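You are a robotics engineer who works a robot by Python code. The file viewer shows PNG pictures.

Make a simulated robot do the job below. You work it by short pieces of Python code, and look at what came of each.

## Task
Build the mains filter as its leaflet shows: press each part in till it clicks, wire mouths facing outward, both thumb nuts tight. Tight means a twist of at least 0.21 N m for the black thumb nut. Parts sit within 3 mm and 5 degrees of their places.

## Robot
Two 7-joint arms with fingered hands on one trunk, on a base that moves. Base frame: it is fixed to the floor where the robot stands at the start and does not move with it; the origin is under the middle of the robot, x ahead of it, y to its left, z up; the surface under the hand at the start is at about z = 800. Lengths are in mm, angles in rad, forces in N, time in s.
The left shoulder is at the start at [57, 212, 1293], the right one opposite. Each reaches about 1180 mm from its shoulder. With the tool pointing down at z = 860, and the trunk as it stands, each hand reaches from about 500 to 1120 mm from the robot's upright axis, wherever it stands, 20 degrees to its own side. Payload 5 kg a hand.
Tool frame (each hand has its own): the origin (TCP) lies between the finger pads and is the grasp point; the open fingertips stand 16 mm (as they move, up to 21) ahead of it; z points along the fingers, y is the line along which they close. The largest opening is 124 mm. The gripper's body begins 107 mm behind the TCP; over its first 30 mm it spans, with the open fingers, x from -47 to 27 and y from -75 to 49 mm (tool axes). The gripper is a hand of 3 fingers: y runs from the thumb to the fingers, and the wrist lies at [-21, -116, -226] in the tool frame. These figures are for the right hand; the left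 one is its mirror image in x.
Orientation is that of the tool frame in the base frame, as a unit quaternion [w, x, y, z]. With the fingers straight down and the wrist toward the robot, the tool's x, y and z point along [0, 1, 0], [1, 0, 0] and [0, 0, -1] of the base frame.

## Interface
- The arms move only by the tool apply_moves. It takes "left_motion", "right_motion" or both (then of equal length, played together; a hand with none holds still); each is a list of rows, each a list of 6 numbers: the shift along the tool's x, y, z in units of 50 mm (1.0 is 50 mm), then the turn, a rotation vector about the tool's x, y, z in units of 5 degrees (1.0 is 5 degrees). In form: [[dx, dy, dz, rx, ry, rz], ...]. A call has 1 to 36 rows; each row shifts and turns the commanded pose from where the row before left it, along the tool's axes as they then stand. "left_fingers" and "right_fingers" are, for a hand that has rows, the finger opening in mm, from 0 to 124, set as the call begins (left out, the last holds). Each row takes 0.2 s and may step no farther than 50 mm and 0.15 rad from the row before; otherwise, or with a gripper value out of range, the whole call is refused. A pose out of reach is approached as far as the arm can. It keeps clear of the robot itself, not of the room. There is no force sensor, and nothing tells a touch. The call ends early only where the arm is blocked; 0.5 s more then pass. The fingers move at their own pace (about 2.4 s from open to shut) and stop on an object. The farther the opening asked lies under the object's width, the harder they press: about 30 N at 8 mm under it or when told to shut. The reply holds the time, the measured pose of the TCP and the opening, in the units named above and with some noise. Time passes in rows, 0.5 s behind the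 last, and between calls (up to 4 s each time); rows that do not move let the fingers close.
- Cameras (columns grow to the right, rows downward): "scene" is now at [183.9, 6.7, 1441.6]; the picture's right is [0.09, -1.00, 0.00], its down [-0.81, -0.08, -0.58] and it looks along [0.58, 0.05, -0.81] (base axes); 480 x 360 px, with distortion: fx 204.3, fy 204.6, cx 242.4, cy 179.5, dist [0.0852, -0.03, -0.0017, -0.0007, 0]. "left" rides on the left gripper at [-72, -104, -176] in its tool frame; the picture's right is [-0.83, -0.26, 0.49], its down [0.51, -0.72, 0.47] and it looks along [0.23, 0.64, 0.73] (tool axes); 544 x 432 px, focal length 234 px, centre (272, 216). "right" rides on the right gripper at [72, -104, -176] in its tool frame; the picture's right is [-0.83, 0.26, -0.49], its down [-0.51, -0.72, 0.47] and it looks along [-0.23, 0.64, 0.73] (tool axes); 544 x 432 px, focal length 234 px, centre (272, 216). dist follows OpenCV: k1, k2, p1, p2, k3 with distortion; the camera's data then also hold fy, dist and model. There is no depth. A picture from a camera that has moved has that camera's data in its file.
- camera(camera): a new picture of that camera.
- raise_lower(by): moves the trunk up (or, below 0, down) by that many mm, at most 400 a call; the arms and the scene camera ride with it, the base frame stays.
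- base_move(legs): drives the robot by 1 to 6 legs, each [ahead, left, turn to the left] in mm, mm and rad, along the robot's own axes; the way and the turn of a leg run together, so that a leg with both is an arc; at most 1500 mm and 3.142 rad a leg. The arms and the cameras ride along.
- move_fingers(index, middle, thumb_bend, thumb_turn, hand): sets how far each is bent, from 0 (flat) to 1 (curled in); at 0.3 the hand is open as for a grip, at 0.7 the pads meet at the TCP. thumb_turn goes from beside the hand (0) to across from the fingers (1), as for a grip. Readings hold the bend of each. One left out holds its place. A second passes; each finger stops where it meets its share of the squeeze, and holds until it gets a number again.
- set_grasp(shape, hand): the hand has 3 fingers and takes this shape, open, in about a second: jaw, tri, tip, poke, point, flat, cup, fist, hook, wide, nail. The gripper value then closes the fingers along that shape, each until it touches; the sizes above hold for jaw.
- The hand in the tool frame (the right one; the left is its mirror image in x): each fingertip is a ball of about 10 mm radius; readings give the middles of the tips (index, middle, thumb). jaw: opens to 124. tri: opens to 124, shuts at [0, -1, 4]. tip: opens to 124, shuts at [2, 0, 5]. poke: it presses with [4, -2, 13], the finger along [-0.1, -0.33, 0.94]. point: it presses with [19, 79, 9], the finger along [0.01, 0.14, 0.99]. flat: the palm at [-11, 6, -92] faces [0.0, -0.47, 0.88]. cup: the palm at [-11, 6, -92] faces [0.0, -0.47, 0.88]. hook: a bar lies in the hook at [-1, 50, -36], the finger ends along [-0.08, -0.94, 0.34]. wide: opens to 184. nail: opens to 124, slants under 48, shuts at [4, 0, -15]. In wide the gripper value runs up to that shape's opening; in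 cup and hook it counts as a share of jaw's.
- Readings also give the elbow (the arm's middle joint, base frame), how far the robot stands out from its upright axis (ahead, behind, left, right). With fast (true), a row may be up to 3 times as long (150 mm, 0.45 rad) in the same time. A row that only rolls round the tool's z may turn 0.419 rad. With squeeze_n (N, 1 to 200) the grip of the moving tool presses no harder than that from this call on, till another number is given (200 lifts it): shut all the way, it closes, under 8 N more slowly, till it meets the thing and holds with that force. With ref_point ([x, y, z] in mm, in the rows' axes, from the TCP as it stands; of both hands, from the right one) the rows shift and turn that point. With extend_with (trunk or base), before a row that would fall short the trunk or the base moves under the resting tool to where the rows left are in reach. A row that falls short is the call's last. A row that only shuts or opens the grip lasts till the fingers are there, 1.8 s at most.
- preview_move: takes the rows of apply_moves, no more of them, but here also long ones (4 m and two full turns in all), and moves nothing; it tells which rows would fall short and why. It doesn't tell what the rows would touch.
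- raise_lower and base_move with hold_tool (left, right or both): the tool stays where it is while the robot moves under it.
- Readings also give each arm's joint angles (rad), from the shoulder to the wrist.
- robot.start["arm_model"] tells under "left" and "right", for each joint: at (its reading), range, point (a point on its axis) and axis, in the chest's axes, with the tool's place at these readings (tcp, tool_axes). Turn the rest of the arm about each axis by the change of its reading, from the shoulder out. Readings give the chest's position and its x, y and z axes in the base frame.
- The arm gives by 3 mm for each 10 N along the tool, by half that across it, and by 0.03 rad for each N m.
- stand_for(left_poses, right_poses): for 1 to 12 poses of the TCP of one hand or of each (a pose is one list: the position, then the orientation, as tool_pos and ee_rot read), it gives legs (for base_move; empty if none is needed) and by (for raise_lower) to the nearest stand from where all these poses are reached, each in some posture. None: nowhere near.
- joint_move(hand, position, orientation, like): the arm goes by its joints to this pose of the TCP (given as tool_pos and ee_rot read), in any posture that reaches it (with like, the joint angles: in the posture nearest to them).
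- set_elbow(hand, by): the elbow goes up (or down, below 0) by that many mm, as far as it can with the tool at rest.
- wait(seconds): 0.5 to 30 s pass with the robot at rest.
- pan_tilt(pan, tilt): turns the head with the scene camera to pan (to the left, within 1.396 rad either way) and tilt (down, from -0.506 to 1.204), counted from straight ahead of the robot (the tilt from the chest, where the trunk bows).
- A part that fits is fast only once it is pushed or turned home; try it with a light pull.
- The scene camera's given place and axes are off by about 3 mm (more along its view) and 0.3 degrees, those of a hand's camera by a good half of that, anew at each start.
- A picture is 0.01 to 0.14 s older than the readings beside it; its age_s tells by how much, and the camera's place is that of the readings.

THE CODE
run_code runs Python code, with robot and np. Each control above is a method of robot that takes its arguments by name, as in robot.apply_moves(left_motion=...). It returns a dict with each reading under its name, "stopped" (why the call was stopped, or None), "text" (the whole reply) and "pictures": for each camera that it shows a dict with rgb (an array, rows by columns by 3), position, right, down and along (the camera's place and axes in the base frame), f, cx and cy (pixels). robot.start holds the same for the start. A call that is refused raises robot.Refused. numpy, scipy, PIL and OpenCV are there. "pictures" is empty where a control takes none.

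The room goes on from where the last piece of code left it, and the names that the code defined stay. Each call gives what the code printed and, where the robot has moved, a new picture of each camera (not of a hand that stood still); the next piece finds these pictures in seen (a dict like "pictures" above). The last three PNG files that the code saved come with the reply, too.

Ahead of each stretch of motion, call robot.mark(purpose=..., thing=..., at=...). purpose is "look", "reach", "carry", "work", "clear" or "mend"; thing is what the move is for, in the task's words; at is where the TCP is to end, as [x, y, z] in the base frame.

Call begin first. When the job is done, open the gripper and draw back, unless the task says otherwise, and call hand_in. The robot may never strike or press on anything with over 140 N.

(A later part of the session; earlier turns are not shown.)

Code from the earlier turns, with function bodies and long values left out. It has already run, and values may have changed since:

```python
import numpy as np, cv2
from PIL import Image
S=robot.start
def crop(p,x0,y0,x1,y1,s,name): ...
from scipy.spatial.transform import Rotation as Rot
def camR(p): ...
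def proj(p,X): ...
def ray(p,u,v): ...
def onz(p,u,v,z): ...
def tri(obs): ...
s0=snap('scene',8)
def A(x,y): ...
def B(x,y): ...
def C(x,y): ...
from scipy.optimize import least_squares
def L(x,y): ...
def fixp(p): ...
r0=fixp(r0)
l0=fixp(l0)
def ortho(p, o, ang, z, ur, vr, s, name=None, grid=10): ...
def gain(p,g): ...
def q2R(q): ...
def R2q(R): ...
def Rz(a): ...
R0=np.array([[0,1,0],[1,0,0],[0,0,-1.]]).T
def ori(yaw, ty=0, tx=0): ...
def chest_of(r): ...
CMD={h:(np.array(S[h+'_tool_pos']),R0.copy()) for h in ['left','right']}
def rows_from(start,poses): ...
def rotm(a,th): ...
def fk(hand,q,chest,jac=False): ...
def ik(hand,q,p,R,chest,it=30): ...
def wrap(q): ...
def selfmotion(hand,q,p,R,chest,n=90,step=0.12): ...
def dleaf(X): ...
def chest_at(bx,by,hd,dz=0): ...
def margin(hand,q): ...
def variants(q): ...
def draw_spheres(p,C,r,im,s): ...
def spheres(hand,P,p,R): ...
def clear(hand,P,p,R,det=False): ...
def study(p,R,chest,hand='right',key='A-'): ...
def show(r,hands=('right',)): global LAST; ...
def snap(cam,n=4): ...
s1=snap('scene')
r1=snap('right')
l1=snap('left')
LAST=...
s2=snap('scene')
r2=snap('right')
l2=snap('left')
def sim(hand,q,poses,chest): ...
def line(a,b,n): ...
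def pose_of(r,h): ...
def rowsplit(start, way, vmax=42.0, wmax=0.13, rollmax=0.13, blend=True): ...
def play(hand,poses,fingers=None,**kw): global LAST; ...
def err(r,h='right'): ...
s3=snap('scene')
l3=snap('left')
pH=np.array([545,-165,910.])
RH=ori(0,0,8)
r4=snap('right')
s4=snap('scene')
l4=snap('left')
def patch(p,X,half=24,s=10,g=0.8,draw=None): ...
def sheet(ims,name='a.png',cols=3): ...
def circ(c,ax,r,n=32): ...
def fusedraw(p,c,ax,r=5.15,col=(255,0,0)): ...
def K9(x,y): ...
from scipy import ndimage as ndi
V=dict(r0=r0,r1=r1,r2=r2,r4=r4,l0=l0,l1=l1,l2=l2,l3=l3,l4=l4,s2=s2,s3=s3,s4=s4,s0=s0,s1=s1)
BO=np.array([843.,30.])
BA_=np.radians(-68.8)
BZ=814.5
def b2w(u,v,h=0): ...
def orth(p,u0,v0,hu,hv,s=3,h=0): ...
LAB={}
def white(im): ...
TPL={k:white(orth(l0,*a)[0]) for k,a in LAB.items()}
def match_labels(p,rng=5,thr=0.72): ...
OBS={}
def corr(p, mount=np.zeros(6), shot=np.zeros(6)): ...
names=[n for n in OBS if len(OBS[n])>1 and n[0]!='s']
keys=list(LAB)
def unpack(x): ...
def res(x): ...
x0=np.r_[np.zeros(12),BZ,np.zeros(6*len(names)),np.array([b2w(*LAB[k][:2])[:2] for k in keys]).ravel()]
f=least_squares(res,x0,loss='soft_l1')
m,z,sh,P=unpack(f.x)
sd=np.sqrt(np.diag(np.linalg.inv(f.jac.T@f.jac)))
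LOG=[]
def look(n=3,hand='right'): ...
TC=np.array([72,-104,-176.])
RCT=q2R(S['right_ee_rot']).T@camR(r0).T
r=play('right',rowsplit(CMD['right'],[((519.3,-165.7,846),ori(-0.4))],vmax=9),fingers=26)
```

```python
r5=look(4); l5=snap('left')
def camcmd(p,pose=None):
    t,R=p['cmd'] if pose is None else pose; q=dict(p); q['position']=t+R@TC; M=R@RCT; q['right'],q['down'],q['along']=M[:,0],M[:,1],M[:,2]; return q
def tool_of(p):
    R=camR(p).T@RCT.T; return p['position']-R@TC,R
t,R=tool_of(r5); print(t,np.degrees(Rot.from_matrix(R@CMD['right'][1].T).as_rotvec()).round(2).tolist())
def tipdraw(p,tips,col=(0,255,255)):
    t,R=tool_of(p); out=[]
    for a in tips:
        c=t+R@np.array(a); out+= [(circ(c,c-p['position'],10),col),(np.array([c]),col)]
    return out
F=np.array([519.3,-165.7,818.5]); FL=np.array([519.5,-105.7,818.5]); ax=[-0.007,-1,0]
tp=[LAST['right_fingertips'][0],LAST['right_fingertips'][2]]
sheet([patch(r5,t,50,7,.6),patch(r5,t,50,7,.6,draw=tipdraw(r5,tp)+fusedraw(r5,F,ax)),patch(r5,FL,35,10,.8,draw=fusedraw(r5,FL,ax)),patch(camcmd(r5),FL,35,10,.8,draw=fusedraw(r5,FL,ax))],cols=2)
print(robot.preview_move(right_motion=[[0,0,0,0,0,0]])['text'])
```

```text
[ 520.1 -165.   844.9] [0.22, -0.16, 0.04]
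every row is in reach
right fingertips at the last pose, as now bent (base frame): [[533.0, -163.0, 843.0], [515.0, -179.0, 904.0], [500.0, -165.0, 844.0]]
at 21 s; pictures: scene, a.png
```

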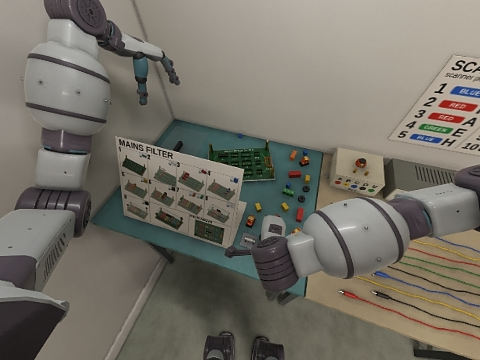

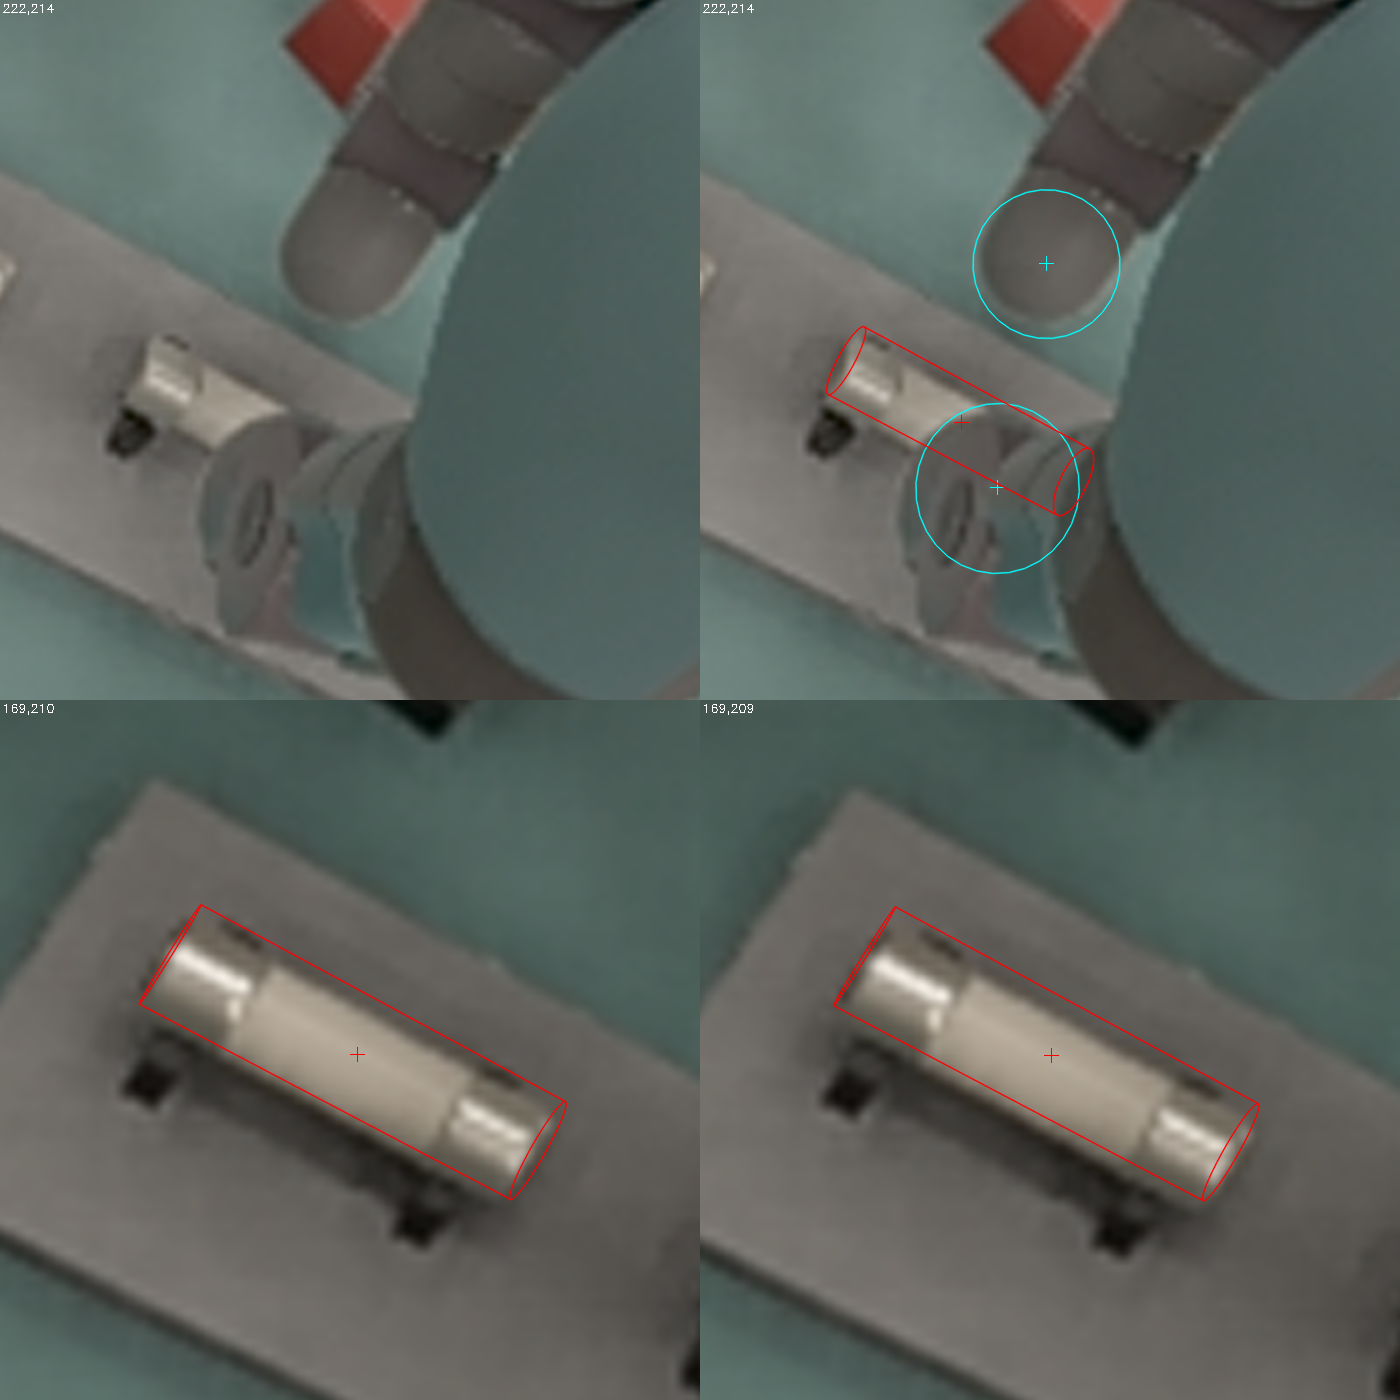

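```python
def samp(p,uv):
    if 'flt' not in p: p['flt']=p['rgb'].astype(np.float32)
    sh=uv.shape[:-1]; m=uv.reshape(-1,uv.shape[-2],2).astype(np.float32)
    return cv2.remap(p['flt'],m[...,0],m[...,1],cv2.INTER_CUBIC,borderMode=cv2.BORDER_REPLICATE).reshape(sh+(3,))
def edge_search(p,uv,tn,rng=2.5,pol=None):
    # uv: Nx2 points, tn: Nx2 unit tangents -> offsets along the normal, strength
    nr=np.stack([tn[:,1],-tn[:,0]],1); ts=np.arange(-rng-1,rng+1.01,0.125)
    I=sum(samp(p,uv[:,None]+nr[:,None]*ts[None,:,None]+tn[:,None]*a) for a in (-1,0,1))/3
    G=ndi.gaussian_filter1d(I,4,axis=1,order=1)*8
    g=np.linalg.norm(G,axis=2) if pol is None else np.maximum((G*pol[:,None]).sum(2),0)
    w=g*np.exp(-0.5*(ts/(rng*1.0))**2); ins=np.abs(ts)<=rng
    pk=(g>=np.roll(g,1,1))&(g>np.roll(g,-1,1))&ins
    i=np.where(pk,w,-1).argmax(1); k=np.arange(len(uv)); good=pk[k,i]; i=np.clip(i,1,len(ts)-2)
    a,b,c=g[k,i-1],g[k,i],g[k,i+1]; d=np.clip((a-c)/(2*(a-2*b+c)-1e-9),-1,1)
    return ts[i]+d*0.125,np.where(good,b,0),nr
def edgept(p,A_,B_,n=8,rng=3,t0=.12,t1=.88):
    f=np.linspace(t0,t1,n)[:,None]; X=np.array(A_)+(np.array(B_)-np.array(A_))*f
    uv=proj(p,X); d=proj(p,X+(np.array(B_)-np.array(A_))*1e-3)-uv; d/=np.linalg.norm(d,axis=1)[:,None]
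    o,s,nr=edge_search(p,uv,d,rng); return uv+nr*o[:,None],s
def fuse_centre(p,c,ax,rng=2.5):
    # centre of the ceramic body in the picture, from its two flanks and its two ends
    c=np.array(c,float); ax=np.array(ax,float); ax/=np.linalg.norm(ax)
    for it in range(3):
        vd=c-p['position']; vd/=np.linalg.norm(vd); n=np.cross(ax,vd); n/=np.linalg.norm(n); up=np.cross(n,ax); up*=-np.sign(up@vd)
        offs=[]
        for s in (-1,1):
            uv,st=edgept(p,c-ax*7+n*4.6*s,c+ax*7+n*4.6*s,6,rng); X=np.array([p['position']+ray(p,*a)*((c-p['position'])@up)/(ray(p,*a)@up) for a in uv]); offs.append(np.median((X-c)@n))
        oa=[]
        for s in (-1,1):
            c2=c+up*4.5; uv,st=edgept(p,c2+ax*10*s-n*2.5,c2+ax*10*s+n*2.5,4,rng); X=np.array([p['position']+ray(p,*a)*((c2-p['position'])@up)/(ray(p,*a)@up) for a in uv]); oa.append(np.median((X-c)@ax))
        c=c+n*np.mean(offs)+ax*np.mean(oa)
    return proj(p,c)[0],np.diff(offs)[0],np.diff(oa)[0]
FO={}
for n,p in [('r0',r0),('r1',r1),('r4',r4),('r5',r5)]:
    for k,y in enumerate((-105.7,-165.7,-225.7)):
        if (n,k) in [('r0',0),('r4',2),('r5',1),('r5',2)]: continue
        uv,w,l=fuse_centre(p,[519.3,y,818.5],ax); FO[n,k]=uv; print(n,k,uv,round(w,2),round(l,2),onz(p,*uv,818.5))
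ortho(r5,(0,0),np.radians(-90),808,(60,280),(470,560),6.5,'a.png',10); ortho(r4,(0,0),np.radians(-90),808,(60,280),(470,560),6.5,'b.png',10); ortho(r1,(0,0),np.radians(-90),808,(60,280),(470,560),6.5,'c.png',10);
```

```text
r0 1 [ 45.8 315. ] 9.13 21.06 [ 520.1 -167.2  818.5]
r0 2 [ 89.1 332.5] 9.01 20.21 [ 519.4 -226.4  818.5]
r1 0 [ 11.4 303.1] 9.08 21.56 [ 521.5 -105.5  818.5]
r1 1 [ 52.9 319.9] 8.99 21.4 [ 520.6 -165.2  818.5]
r1 2 [ 91.9 335.5] 8.98 20.13 [ 519.8 -225.4  818.5]
r4 0 [182.4 277. ] 8.96 20.48 [ 519.5 -105.1  818.5]
r4 1 [229.4 300.3] 9.24 21.52 [ 518.8 -164.7  818.5]
r5 0 [202.8 245.5] 9.08 21.6 [ 518.3 -104.7  818.5]
at 21 s; pictures: a.png, b.png, c.png
```

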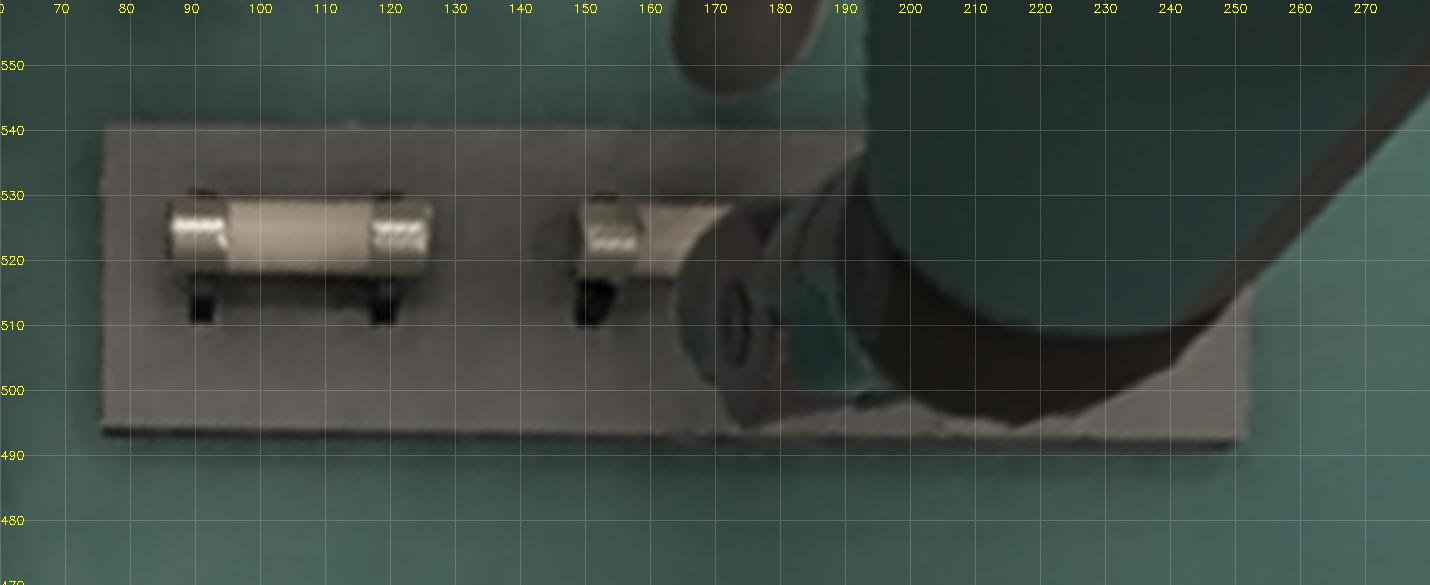

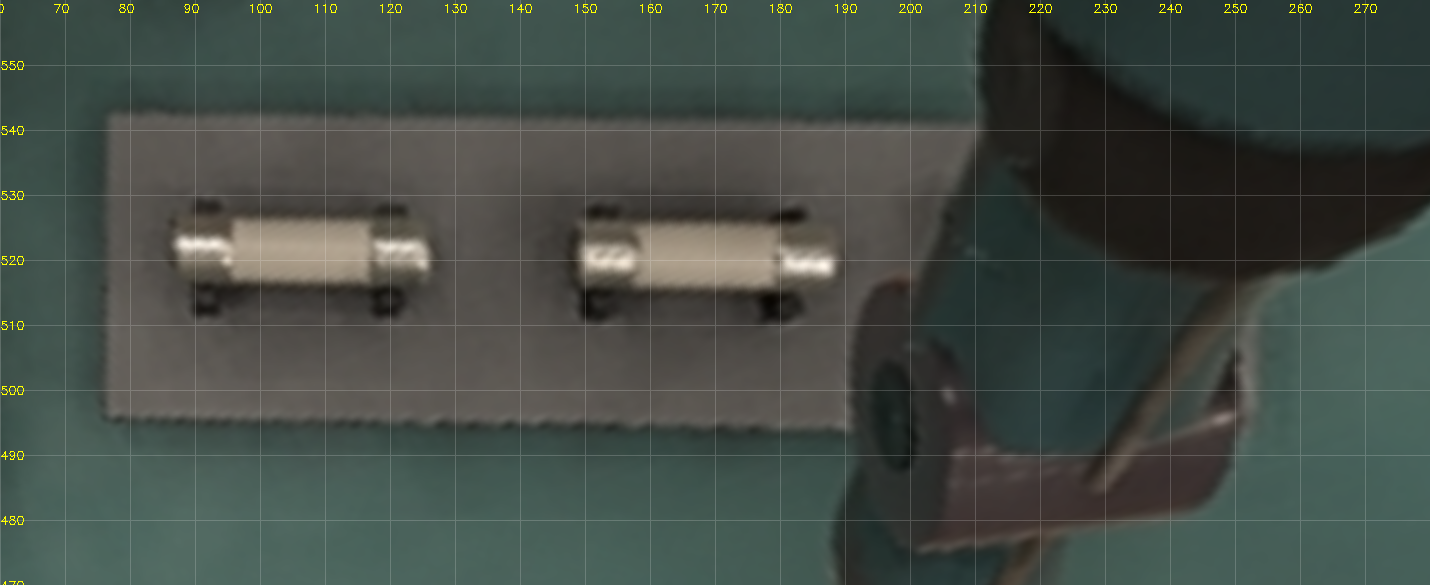

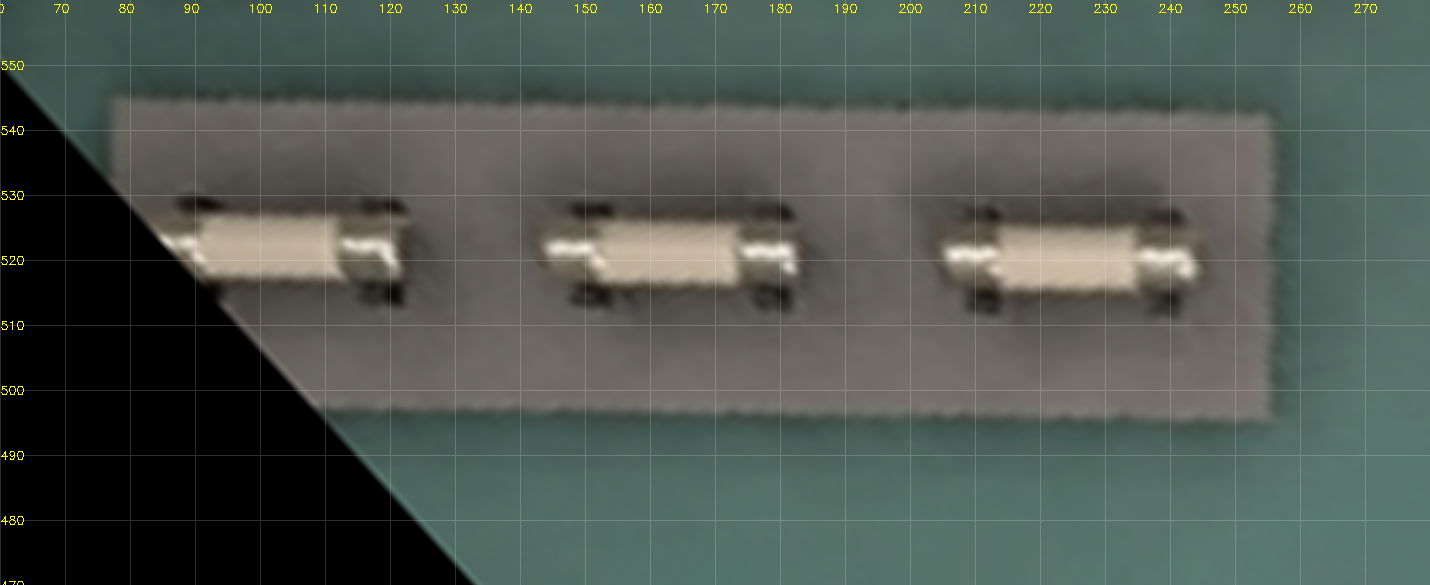

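```python
def grip(w,sq=None,n=1,hand='right'):
    kw={} if sq is None else dict(squeeze_n=sq)
    return play(hand,[CMD[hand]]*n,fingers=w,**kw)
Rg=ori(-4); c=CMD['right'][0]
r=play('right',[(np.array([520.0,-167.9,838.]),ori(-3)),(np.array([520.0,-167.9,828.]),Rg),(np.array([520.0,-167.9,821.3]),Rg)],fingers=32); show(r); print(err(r))
r6=look(2)
r=grip(0,15); show(r); print(err(r),r['right_bend'])
r7=look(3); t,R=tool_of(r7); tp=[LAST['right_fingertips'][0],LAST['right_fingertips'][2]]
sheet([patch(r6,t,40,8,.6),patch(r7,t,40,8,.6,draw=tipdraw(r7,tp))],cols=2)
```

```text
t=22.3 stopped=None
 right pos [519.8, -167.9, 821.6] gap 29.2 shape tip tips [[1.4, 24.7, 4.8], [-12.5, -3.9, -56.0], [-0.2, -26.7, 3.9]]
   q [1.265, 0.592, -2.018, 2.354, 0.222, -1.806, 2.192] elbow [617.8, -557.1, 1143.3]
([-0.2, 0.0, 0.3], [-0.08, -0.08, 0.03])
t=23.4 stopped=None
 right pos [519.4, -168.0, 822.0] gap 13.9 shape tip tips [[2.7, 12.5, 4.0], [-13.4, -3.9, -60.8], [0.2, -16.1, 2.4]]
   q [1.265, 0.592, -2.018, 2.356, 0.222, -1.808, 2.192] elbow [619.5, -559.2, 1141.3]
([-0.6, -0.1, 0.7], [-0.08, -0.08, 0.03]) [0.69, 0.95, 0.65, 1.0]
at 23 s; pictures: scene, right, a.png
```

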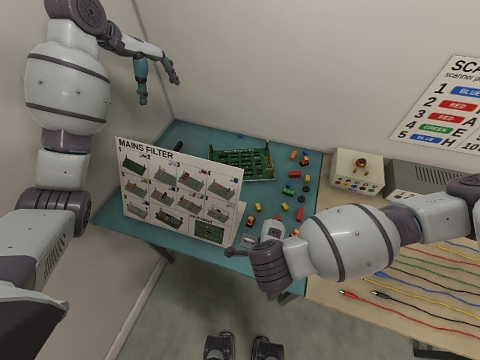

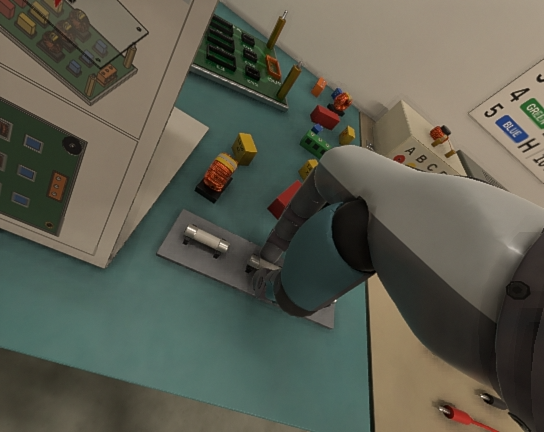

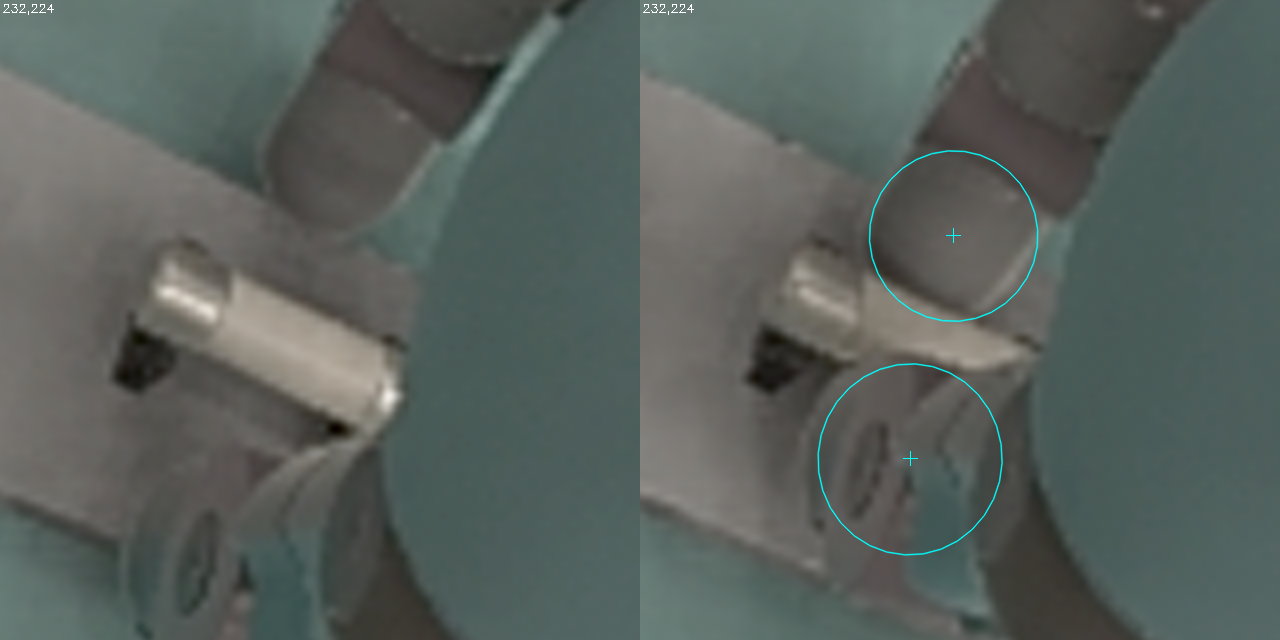

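```python
BO=np.array([840.5,29.5]); BZ=815.2
def check(poses,hand='right',verbose=True):
    cst=chest_of(LAST); q=np.array(LAST[hand+'_joint angles']); o=sim(hand,q,poses,cst)
    c=[a[0][0] for a in o]; m=[a[1] for a in o]; i=int(np.argmin(c))
    if verbose: print('clear min %.0f at row %d/%d sphere %d; joint margin %.2f; end q %s elbow %s'%(c[i],i,len(o),o[i][0][1],min(m),o[-1][2].round(2).tolist(),o[-1][3].round()))
    return min(c)
def go(way,fingers=None,hand='right',minclear=10,sq=None,**kw):
    poses=rowsplit(CMD[hand],way,**kw)
    if check(poses,hand)<minclear: raise RuntimeError('too close')
    pv=robot.preview_move(**{hand+'_motion':rows_from(CMD[hand],poses[:36])})['text']
    if 'every row is in reach' not in pv: raise RuntimeError(pv)
    r=play(hand,poses,fingers=fingers,**({} if sq is None else dict(squeeze_n=sq))); show(r,(hand,)); 
    t,R,P=fk(hand,r[hand+'_joint angles'],chest_of(r)); print('   err',err(r,hand),'clear',round(clear(hand,P,t,R)),'chest',r['chest position'])
    return r
Rp=ori(17.6); off=np.array([1.5,-1.8,4.]); tgt=b2w(-76,52,33)-Rp@off; print(tgt)
robot.mark(purpose='carry',thing='fuse to F1',at=(b2w(-76,52,12)-Rp@off).tolist())
r=play('right',[(CMD['right'][0]+[0,0,8],Rg),(CMD['right'][0]+[0,0,24],Rg)]) if False else None
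c=CMD['right'][0]
r=go([(c+[0,0,28],Rg),((590,-175,900),ori(0)),((790,-165,910),ori(12)),((850,-20,905),Rp),(tgt+[0,-10,25],Rp),(tgt,Rp)])
```

```text
[863.7 118.3 852.2]
clear min 36 at row 6/17 sphere 13; joint margin 0.10; end q [1.53, 0.17, -1.83, 1.36, 0.69, -1.05, 1.46] elbow [ 681. -345. 1232.]
t=27.5 stopped=None
 right pos [863.3, 116.7, 852.7] gap 6.5 shape tip tips [[2.9, 9.1, 4.8], [-13.6, -3.0, -69.8], [0.1, -12.3, 3.1]]
   q [1.529, 0.169, -1.833, 1.36, 0.698, -1.052, 1.454] elbow [680.2, -344.7, 1232.5]
   err ([-0.37, -1.58, 0.5], [0.07, 0.09, -0.1]) clear 58 chest [157.4, -192.1, 1363.8]
at 27 s; pictures: scene, right
```

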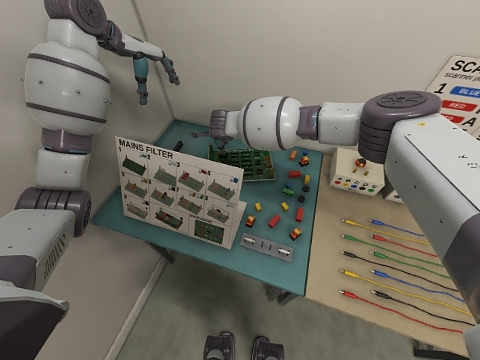

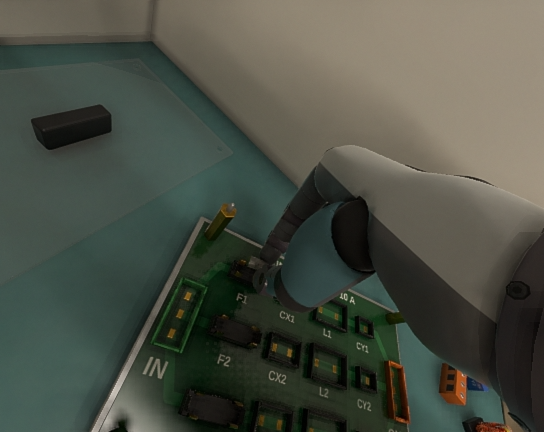

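```python
r8=look(4); l8=snap('left'); s8=snap('scene'); t,R=tool_of(r8); tp=[LAST['right_fingertips'][0],LAST['right_fingertips'][2]]
sheet([patch(r8,t,40,8,.55),patch(r7,tool_of(r7)[0],40,8,.55),patch(l8,t,32,10,.6),patch(s8,[519,-165,817],32,10,.8)],cols=2)
crop(l8,272,100,544,340,4,'b.png')
```

```text
at 27 s; pictures: a.png, b.png
```

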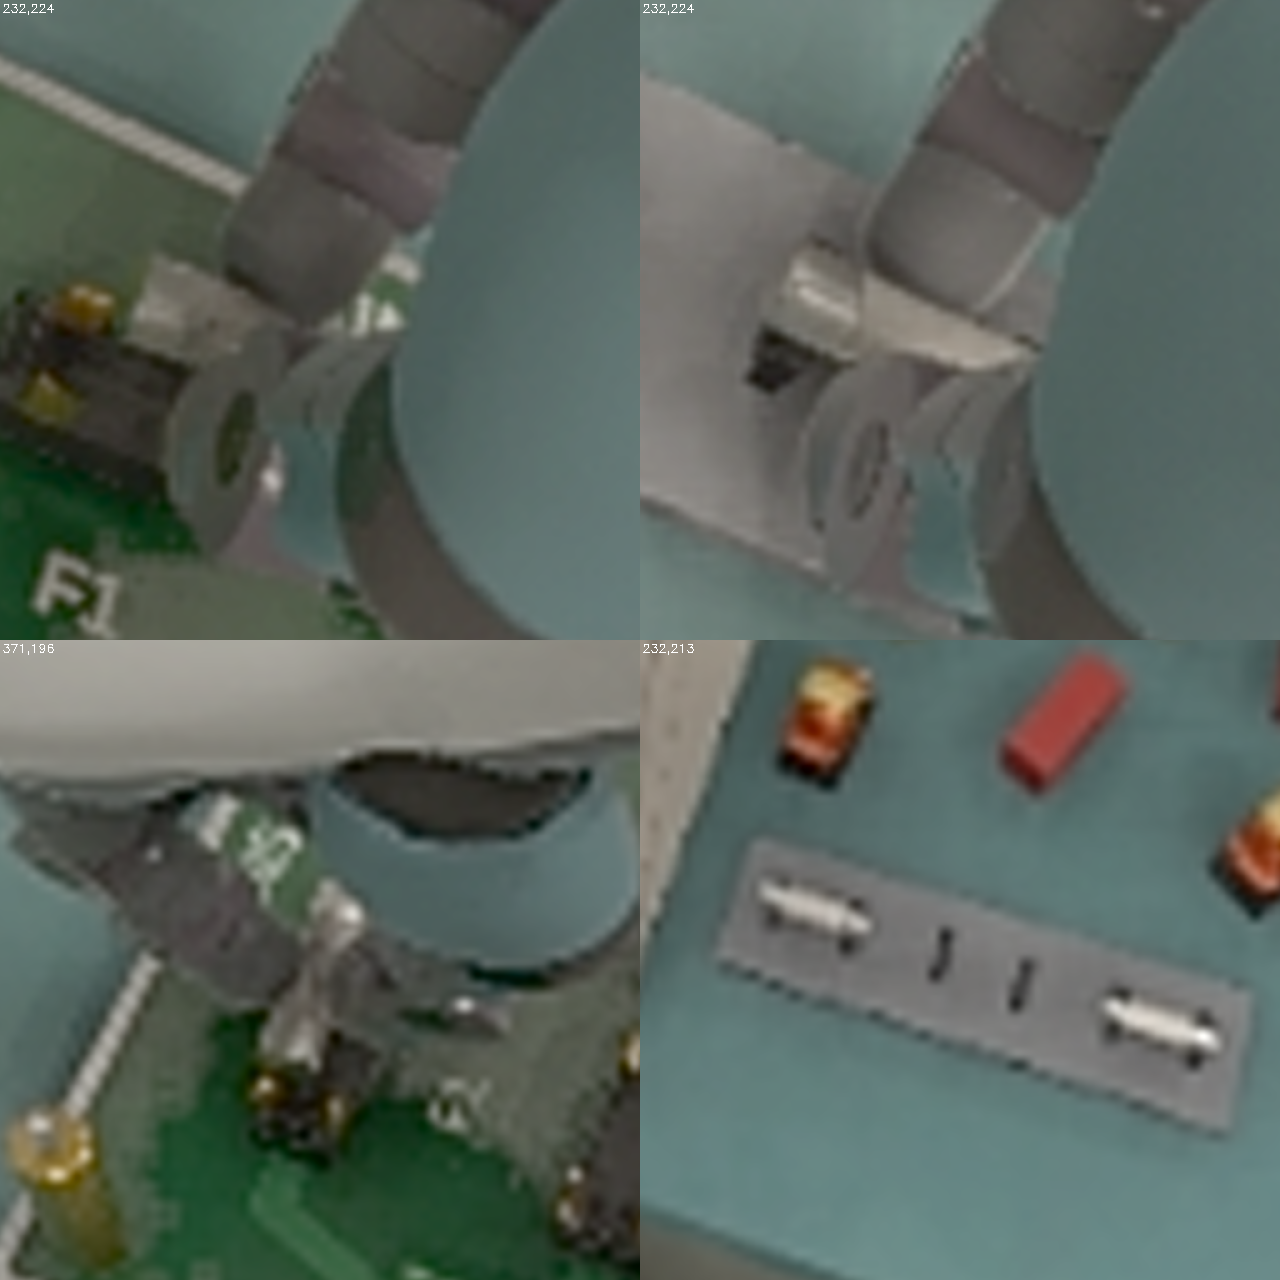

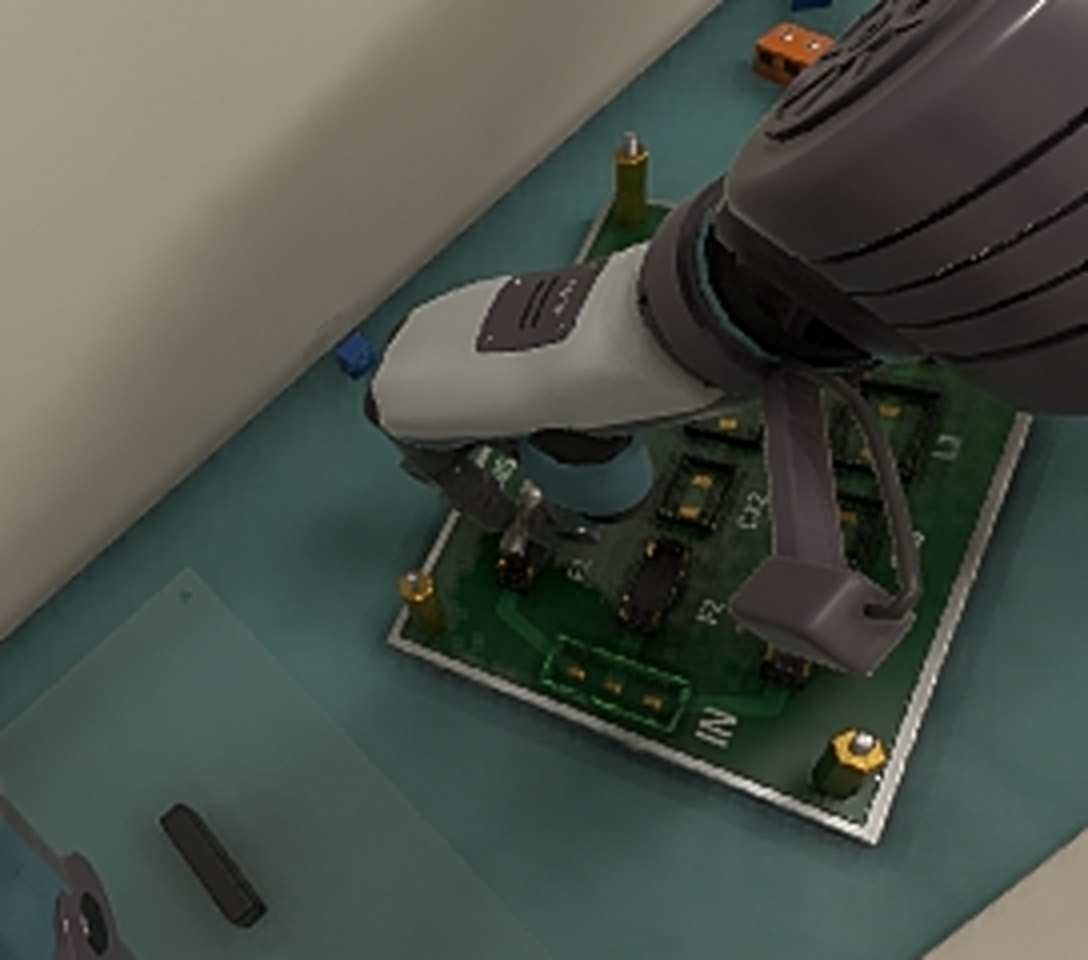

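```python
LABP={k:np.array(a[:2],float) for k,a in LAB.items()}
V.update(r5=r5,r6=r6,r8=r8,l5=l5,l8=l8)
for n in ['r5','r6','r8','l5','l8']:
    m_=match_labels(V[n],7,0.7); OBS[n]=m_; a=np.array([x[1:] for x in m_.values()]); print(n,list(m_),np.median(a,0).round(2).tolist() if len(a) else '',a.std(0).round(2).tolist() if len(a) else '')
crop(gain(r8,.55),130,190,420,432,5,'a.png')
im=orth(gain(r8,.55),0,0,150,100,5)[0]; Image.fromarray(np.clip(im,0,255).astype(np.uint8)).save('b.png')
```

```text
r5 ['L1', 'CY1', 'L2', 'CY2', 'L3', 'CY3', 'OUT'] [-2.25, -5.32, 0.78] [0.23, 0.51, 0.05]
r6 ['CY1', 'L2', 'CY2', 'L3', 'CY3', 'OUT'] [-1.05, -6.56, 0.77] [0.18, 0.36, 0.06]
r8 ['F1', 'CX1', 'L1', 'CY1', 'F2', 'CX2', 'L2', 'CY2', 'IN', '10A'] [-1.94, -3.21, 0.94] [0.41, 0.25, 0.08]
l5 ['F1', 'CX1', 'L1', 'CY1', 'F2', 'CX2', 'L2', 'CY2', 'F3', 'CX3', 'L3', 'CY3', 'IN', 'OUT', 'MAINS', 'FILT', '10A'] [0.75, 0.48, 0.91] [0.21, 0.15, 0.05]
l8 ['F1', 'F2', 'CX2', 'L3', 'IN'] [0.43, 0.39, 0.84] [0.1, 0.13, 0.1]
at 27 s; pictures: a.png, b.png
```

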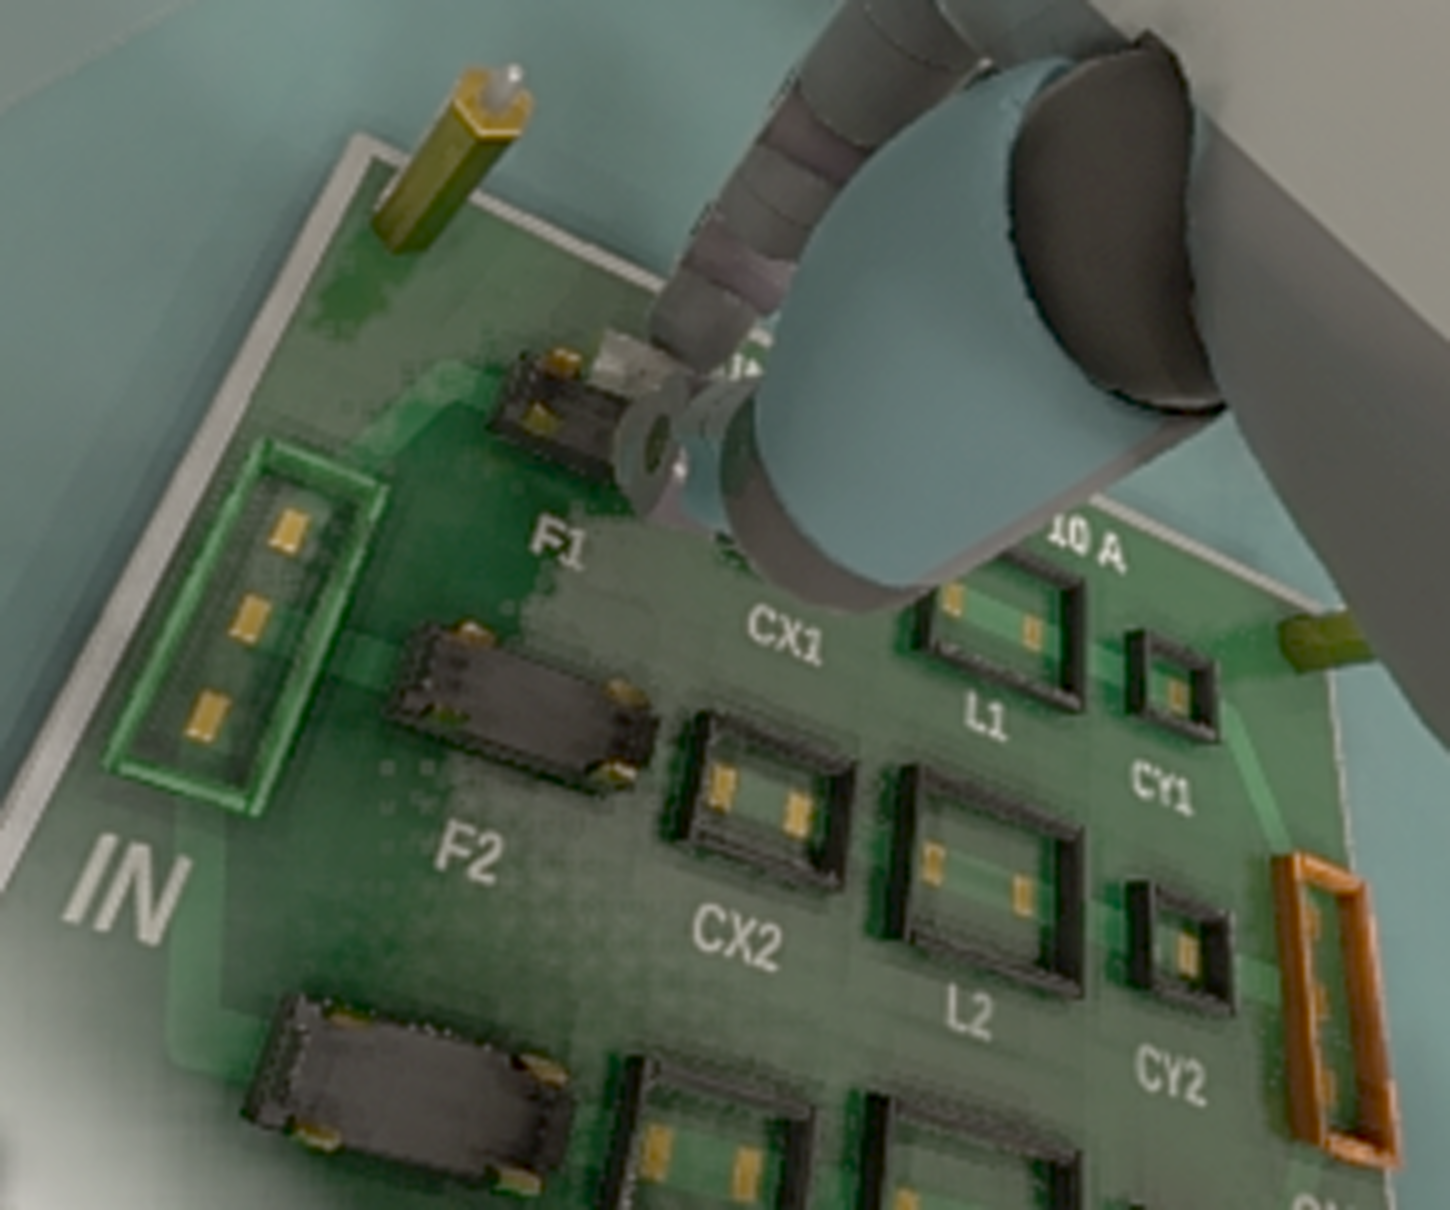

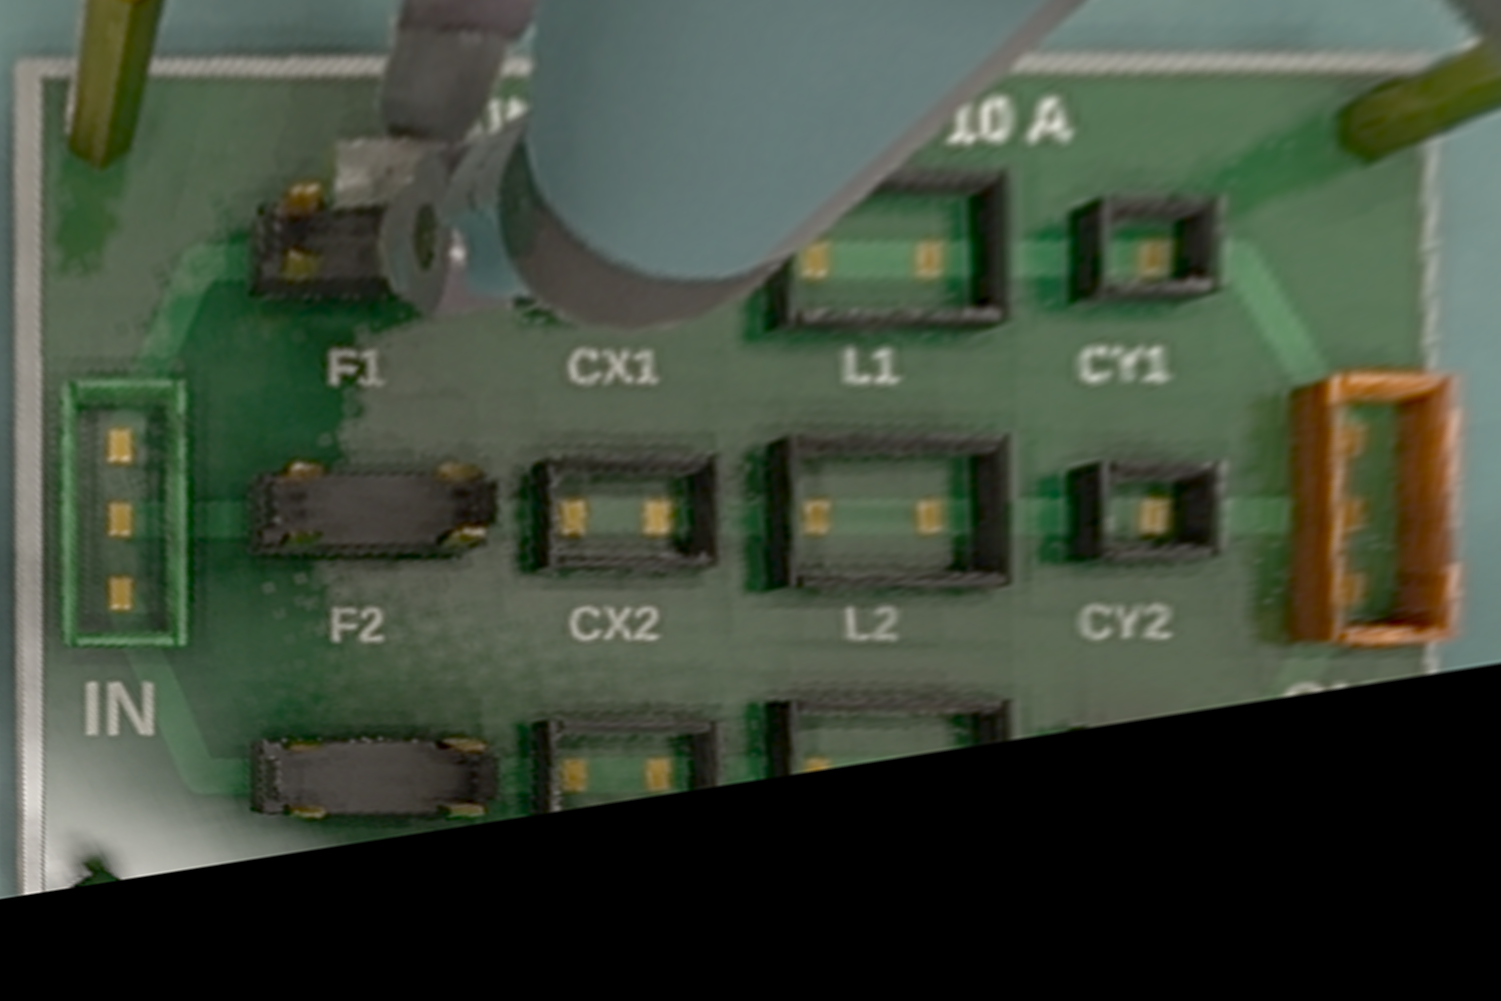

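```python
OBS['r4']=match_labels(r4,8,0.7)
FO['r6',0]=fuse_centre(r6,[519,-105,817],ax)[0]
def basecam(p):
    if 'cmd' not in p: return p
    t,R=tool_of(p); tc,Rc=p['cmd']; w=Rot.from_matrix(R@Rc.T).as_rotvec()
    return camcmd(p,((t+tc)/2,Rot.from_rotvec(w/2).as_matrix()@Rc))
def runBA(names,verbose=True):
    keys=list(LAB); base={n:basecam(V[n]) for n in names}; N=len(names)
    def unpack(x): return {'r':x[:6],'l':x[6:12]},x[12],x[13:13+6*N].reshape(-1,6),x[13+6*N:-7].reshape(-1,2),x[-7:]
    def res(x):
        m,z,sh,P,fu=unpack(x); out=[]
        for i,n in enumerate(names):
            q=corr(base[n],m[n[0]],sh[i]); ks=list(OBS[n]); X=np.array([list(P[keys.index(k)])+[z] for k in ks])
            out.append(((proj(q,X)-np.array([OBS[n][k][0] for k in ks]))/0.15).ravel())
            for k in range(3):
                if (n,k) in FO: out.append((proj(q,[fu[2*k],fu[2*k+1],fu[6]])[0]-FO[n,k])/0.25)
        out+= [x[:12]/np.tile([1.5,1.5,2,2.5,2.5,2.5],2),(sh/[.6,.6,.6,2,2,2]).ravel()]
        return np.concatenate(out)
    x0=np.r_[np.zeros(12),BZ,np.zeros(6*N),np.array([b2w(*LAB[k][:2])[:2] for k in keys]).ravel(),519,-105,519,-165,518,-225,817]
    f=least_squares(res,x0,loss='soft_l1'); m,z,sh,P,fu=unpack(f.x); sd=np.sqrt(np.diag(np.linalg.inv(f.jac.T@f.jac)))
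    print(m,round(z,2),sd[:13],np.std(f.fun).round(2)); print(fu,sd[-1].round(2))
    if verbose:
        for n,s in zip(names,sh): print(n,s)
    for a,b in [('CX1','CX3'),('L1','L3'),('CY1','CY3'),('F1','F3'),('F2','CY2')]:
        d=P[keys.index(a)]-P[keys.index(b)]; print(a,b,np.linalg.norm(d).round(2),np.degrees(np.arctan2(d[1],d[0])).round(2))
    return m,z,dict(zip(names,sh)),dict(zip(keys,P)),fu,base
MT,zb,SH,PW,fu,BASE=runBA(['r0','r1','r4','r5','r6','r8','l0','l1','l2','l3','l4','l5','l8'])
print(np.mean([PW[k]-b2w(*LAB[k][:2])[:2] for k in keys],0))
```

```text
{'r': array([ 1. , -0.3,  0.6, -0.6, -1.5, -0.6]), 'l': array([ 0.7,  1.5, -1.1, -2.9,  0.7, -2.3])} 812.9 [1.4 1.1 1.4 1.4 1.4 1.4 1.2 1.4 1.5 1.8 1.7 1.7 1.5] 0.49
[ 520.  -106.2  519.4 -166.5  518.6 -226.5  816.6] 1.67
r0 [-0.6  0.  -0.1  0.3  1.7 -0.3]
r1 [-0.1 -0.4 -0.2 -0.9  2.8  2.4]
r4 [-0.1  0.   0.3  1.5  0.   0.6]
r5 [ 0.3 -0.2  0.2 -0.8 -0.7 -1. ]
r6 [ 0.3  0.6  0.2 -0.3 -0.8  0.1]
r8 [ 0.2  0.  -0.2  1.1 -0.2 -0.6]
l0 [-1.3 -0.1  0.6 -0.8  1.  -0.2]
l1 [-0.3  0.4 -1.9  1.3  1.5  0.7]
l2 [ 1.1 -0.2  0.3 -1.5 -2.4  0.1]
l3 [-0.3 -0.4  0.3 -2.1 -0.1  0.8]
l4 [ 0.2  0.1 -0.2  0.7 -0.  -0.3]
l5 [ 0.2  0.1 -0.2  0.8 -0.1 -0.2]
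l8 [ 0.1  0.2 -0.   0.6 -0.2  0.3]
CX1 CX3 104.35 21.41
L1 L3 104.49 21.33
CY1 CY3 104.58 21.48
F1 F3 104.56 21.36
F2 CY2 154.89 111.35
[-1.2 -0.3]
at 27 s; pictures: none, as the robot has not moved
```

```python
BZ=813.0
CV={n:corr(BASE[n],MT[n[0]],SH[n]) for n in SH}
BO=np.array([840.0,28.8]); BA_=np.radians(-68.65)
def padc(p,u,v):
    for it in range(3):
        im,ok=orth(p,u,v,4,5,6)
        if not ok: return None
        w=im[...,0]-0.45*im[...,1]; w=np.maximum(w-(np.percentile(w,30)+w.max())/2*0.9,0)
        if im[...,0].max()<60: return None
        j,i=ndi.center_of_mass(w); u,v=u+i/6-4,v-(j/6-5)
    return np.array([u,v])
for n in ['r8','l0','l2','l1']:
    print(n)
    for nm,us,vs in [('IN',[-124],[15,0,-15]),('CX',[-32.4,-15.6],[52,0,-52]),('L',[16,39],[52,0,-52]),('CY',[73,84],[52,0,-52]),('OUT',[124],[15,0,-15])]:
        print('  ',nm,[ (lambda a:None if a is None else a.round(1).tolist())(padc(CV[n],u,v)) for v in vs for u in us])
```

```text
r8
   IN [[-126.2, 13.7], [-126.3, -0.9], [-126.2, -16.2]]
   CX [None, None, [-34.4, -0.3], [-17.8, -0.7], [-34.3, -52.4], None]
   L [[14.3, 50.9], [37.1, 51.4], [14.4, -0.6], [37.0, -0.6], None, None]
   CY [None, [82.1, 51.2], None, [82.3, -0.6], None, None]
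   OUT [[120.2, 14.2], [119.9, -1.3], [119.9, -14.2]]
l0
   IN [[-126.3, 12.4], [-125.9, -2.2], [-126.0, -16.5]]
   CX [[-34.5, 50.1], [-17.9, 49.3], [-34.5, -1.5], [-17.7, -1.8], [-34.5, -53.4], [-17.6, -53.3]]
   L [[14.6, 49.9], [37.1, 49.7], [14.4, -1.1], [37.0, -1.5], [14.6, -53.2], [37.2, -53.0]]
   CY [[70.7, 50.0], [81.7, 49.9], [71.5, -2.2], [82.1, -1.0], [71.2, -53.5], [82.0, -53.1]]
   OUT [[121.8, 14.2], [122.0, -1.1], [122.1, -15.5]]
l2
   IN [[-126.1, 13.9], [-126.1, -1.1], [-126.0, -16.0]]
   CX [[-34.9, 50.0], [-17.8, 50.9], [-34.6, -1.3], [-17.7, -0.9], [-34.3, -53.0], [-17.5, -52.8]]
   L [[14.2, 50.4], [37.4, 50.7], [14.4, -1.1], [37.1, -1.2], [14.5, -52.9], [37.3, -52.9]]
   CY [[71.5, 50.5], [81.9, 50.4], [71.4, -1.4], [82.2, -1.6], [71.4, -52.9], [82.2, -52.7]]
   OUT [[122.0, 13.9], [121.8, -0.9], [121.7, -16.3]]
l1
   IN [[-126.3, 13.1], [-126.6, -2.2], [-126.1, -16.2]]
   CX [[-33.9, 49.6], [-18.2, 49.9], [-34.4, -1.6], [-17.6, -0.9], [-34.5, -53.4], [-17.6, -53.3]]
   L [[14.5, 49.8], [37.2, 50.1], [14.4, -1.6], [37.2, -1.2], [14.5, -53.4], [37.2, -53.4]]
   CY [[71.0, 49.6], [81.8, 51.1], [71.2, -2.4], [81.8, -1.1], [71.2, -53.3], [82.3, -53.5]]
   OUT [[121.7, 14.3], [122.0, -1.0], [122.0, -15.9]]
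at 27 s; pictures: none, as the robot has not moved
```

```python
BO=b2w(-2.1,-0.8)[:2]; print(BO)
def w2b(X):
    X=np.array(X,float); e=np.array([np.cos(BA_),np.sin(BA_)]); d=X[...,:2]-BO
    return np.stack([d[...,0]*e[0]+d[...,1]*e[1],-d[...,0]*e[1]+d[...,1]*e[0],X[...,2]-BZ],-1)
for k in LAB: LAB[k]=tuple(w2b(np.r_[PW[k],BZ])[:2])+LAB[k][2:]
RB=Rz(np.degrees(BA_))
def boxedges(c,R,d):
    # c: centre of the bottom face, d: L,W,H
    P=np.array([[sx*d[0]/2,sy*d[1]/2,z*d[2]] for z in (0,1) for sx,sy in ((-1,-1),(1,-1),(1,1),(-1,1))])@R.T+c
    return P,[(0,1),(1,2),(2,3),(3,0),(4,5),(5,6),(6,7),(7,4),(0,4),(1,5),(2,6),(3,7)]
def boxdraw(c,R,d,col=(255,0,0)):
    P,E=boxedges(np.array(c,float),R,d); return [(P[list(e)],col) for e in E]
def holder(v,hb=6,hc=16):
    D=boxdraw(b2w(-76,v),RB,(44,15,hb))
    for a in (-15,15):
        for b in (-6.5,6.5): D+=[(np.array([b2w(-76+a-3,v+b,hc),b2w(-76+a+3,v+b,hc)]),(0,255,255))]
    return D
sheet([patch(CV['r8'],b2w(-76,0,8),36,6,.5),patch(CV['r0'],b2w(-76,52,8),24,9,.5),patch(CV['l8'],b2w(-76,0,8),18,12,.5),
patch(CV['r8'],b2w(-76,0,8),36,6,.5,holder(0)),patch(CV['r0'],b2w(-76,52,8),24,9,.5,holder(52)),patch(CV['l8'],b2w(-76,0,8),18,12,.5,holder(0)),
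patch(CV['r8'],b2w(-76,-52,8),36,6,.5,holder(-52)),patch(CV['r1'],b2w(-76,-52,8),24,9,.5,holder(-52)),patch(CV['l2'],b2w(-76,52,8),18,12,.5,holder(52))])
```

```text
[838.5  30.5]
at 27 s; pictures: a.png
```

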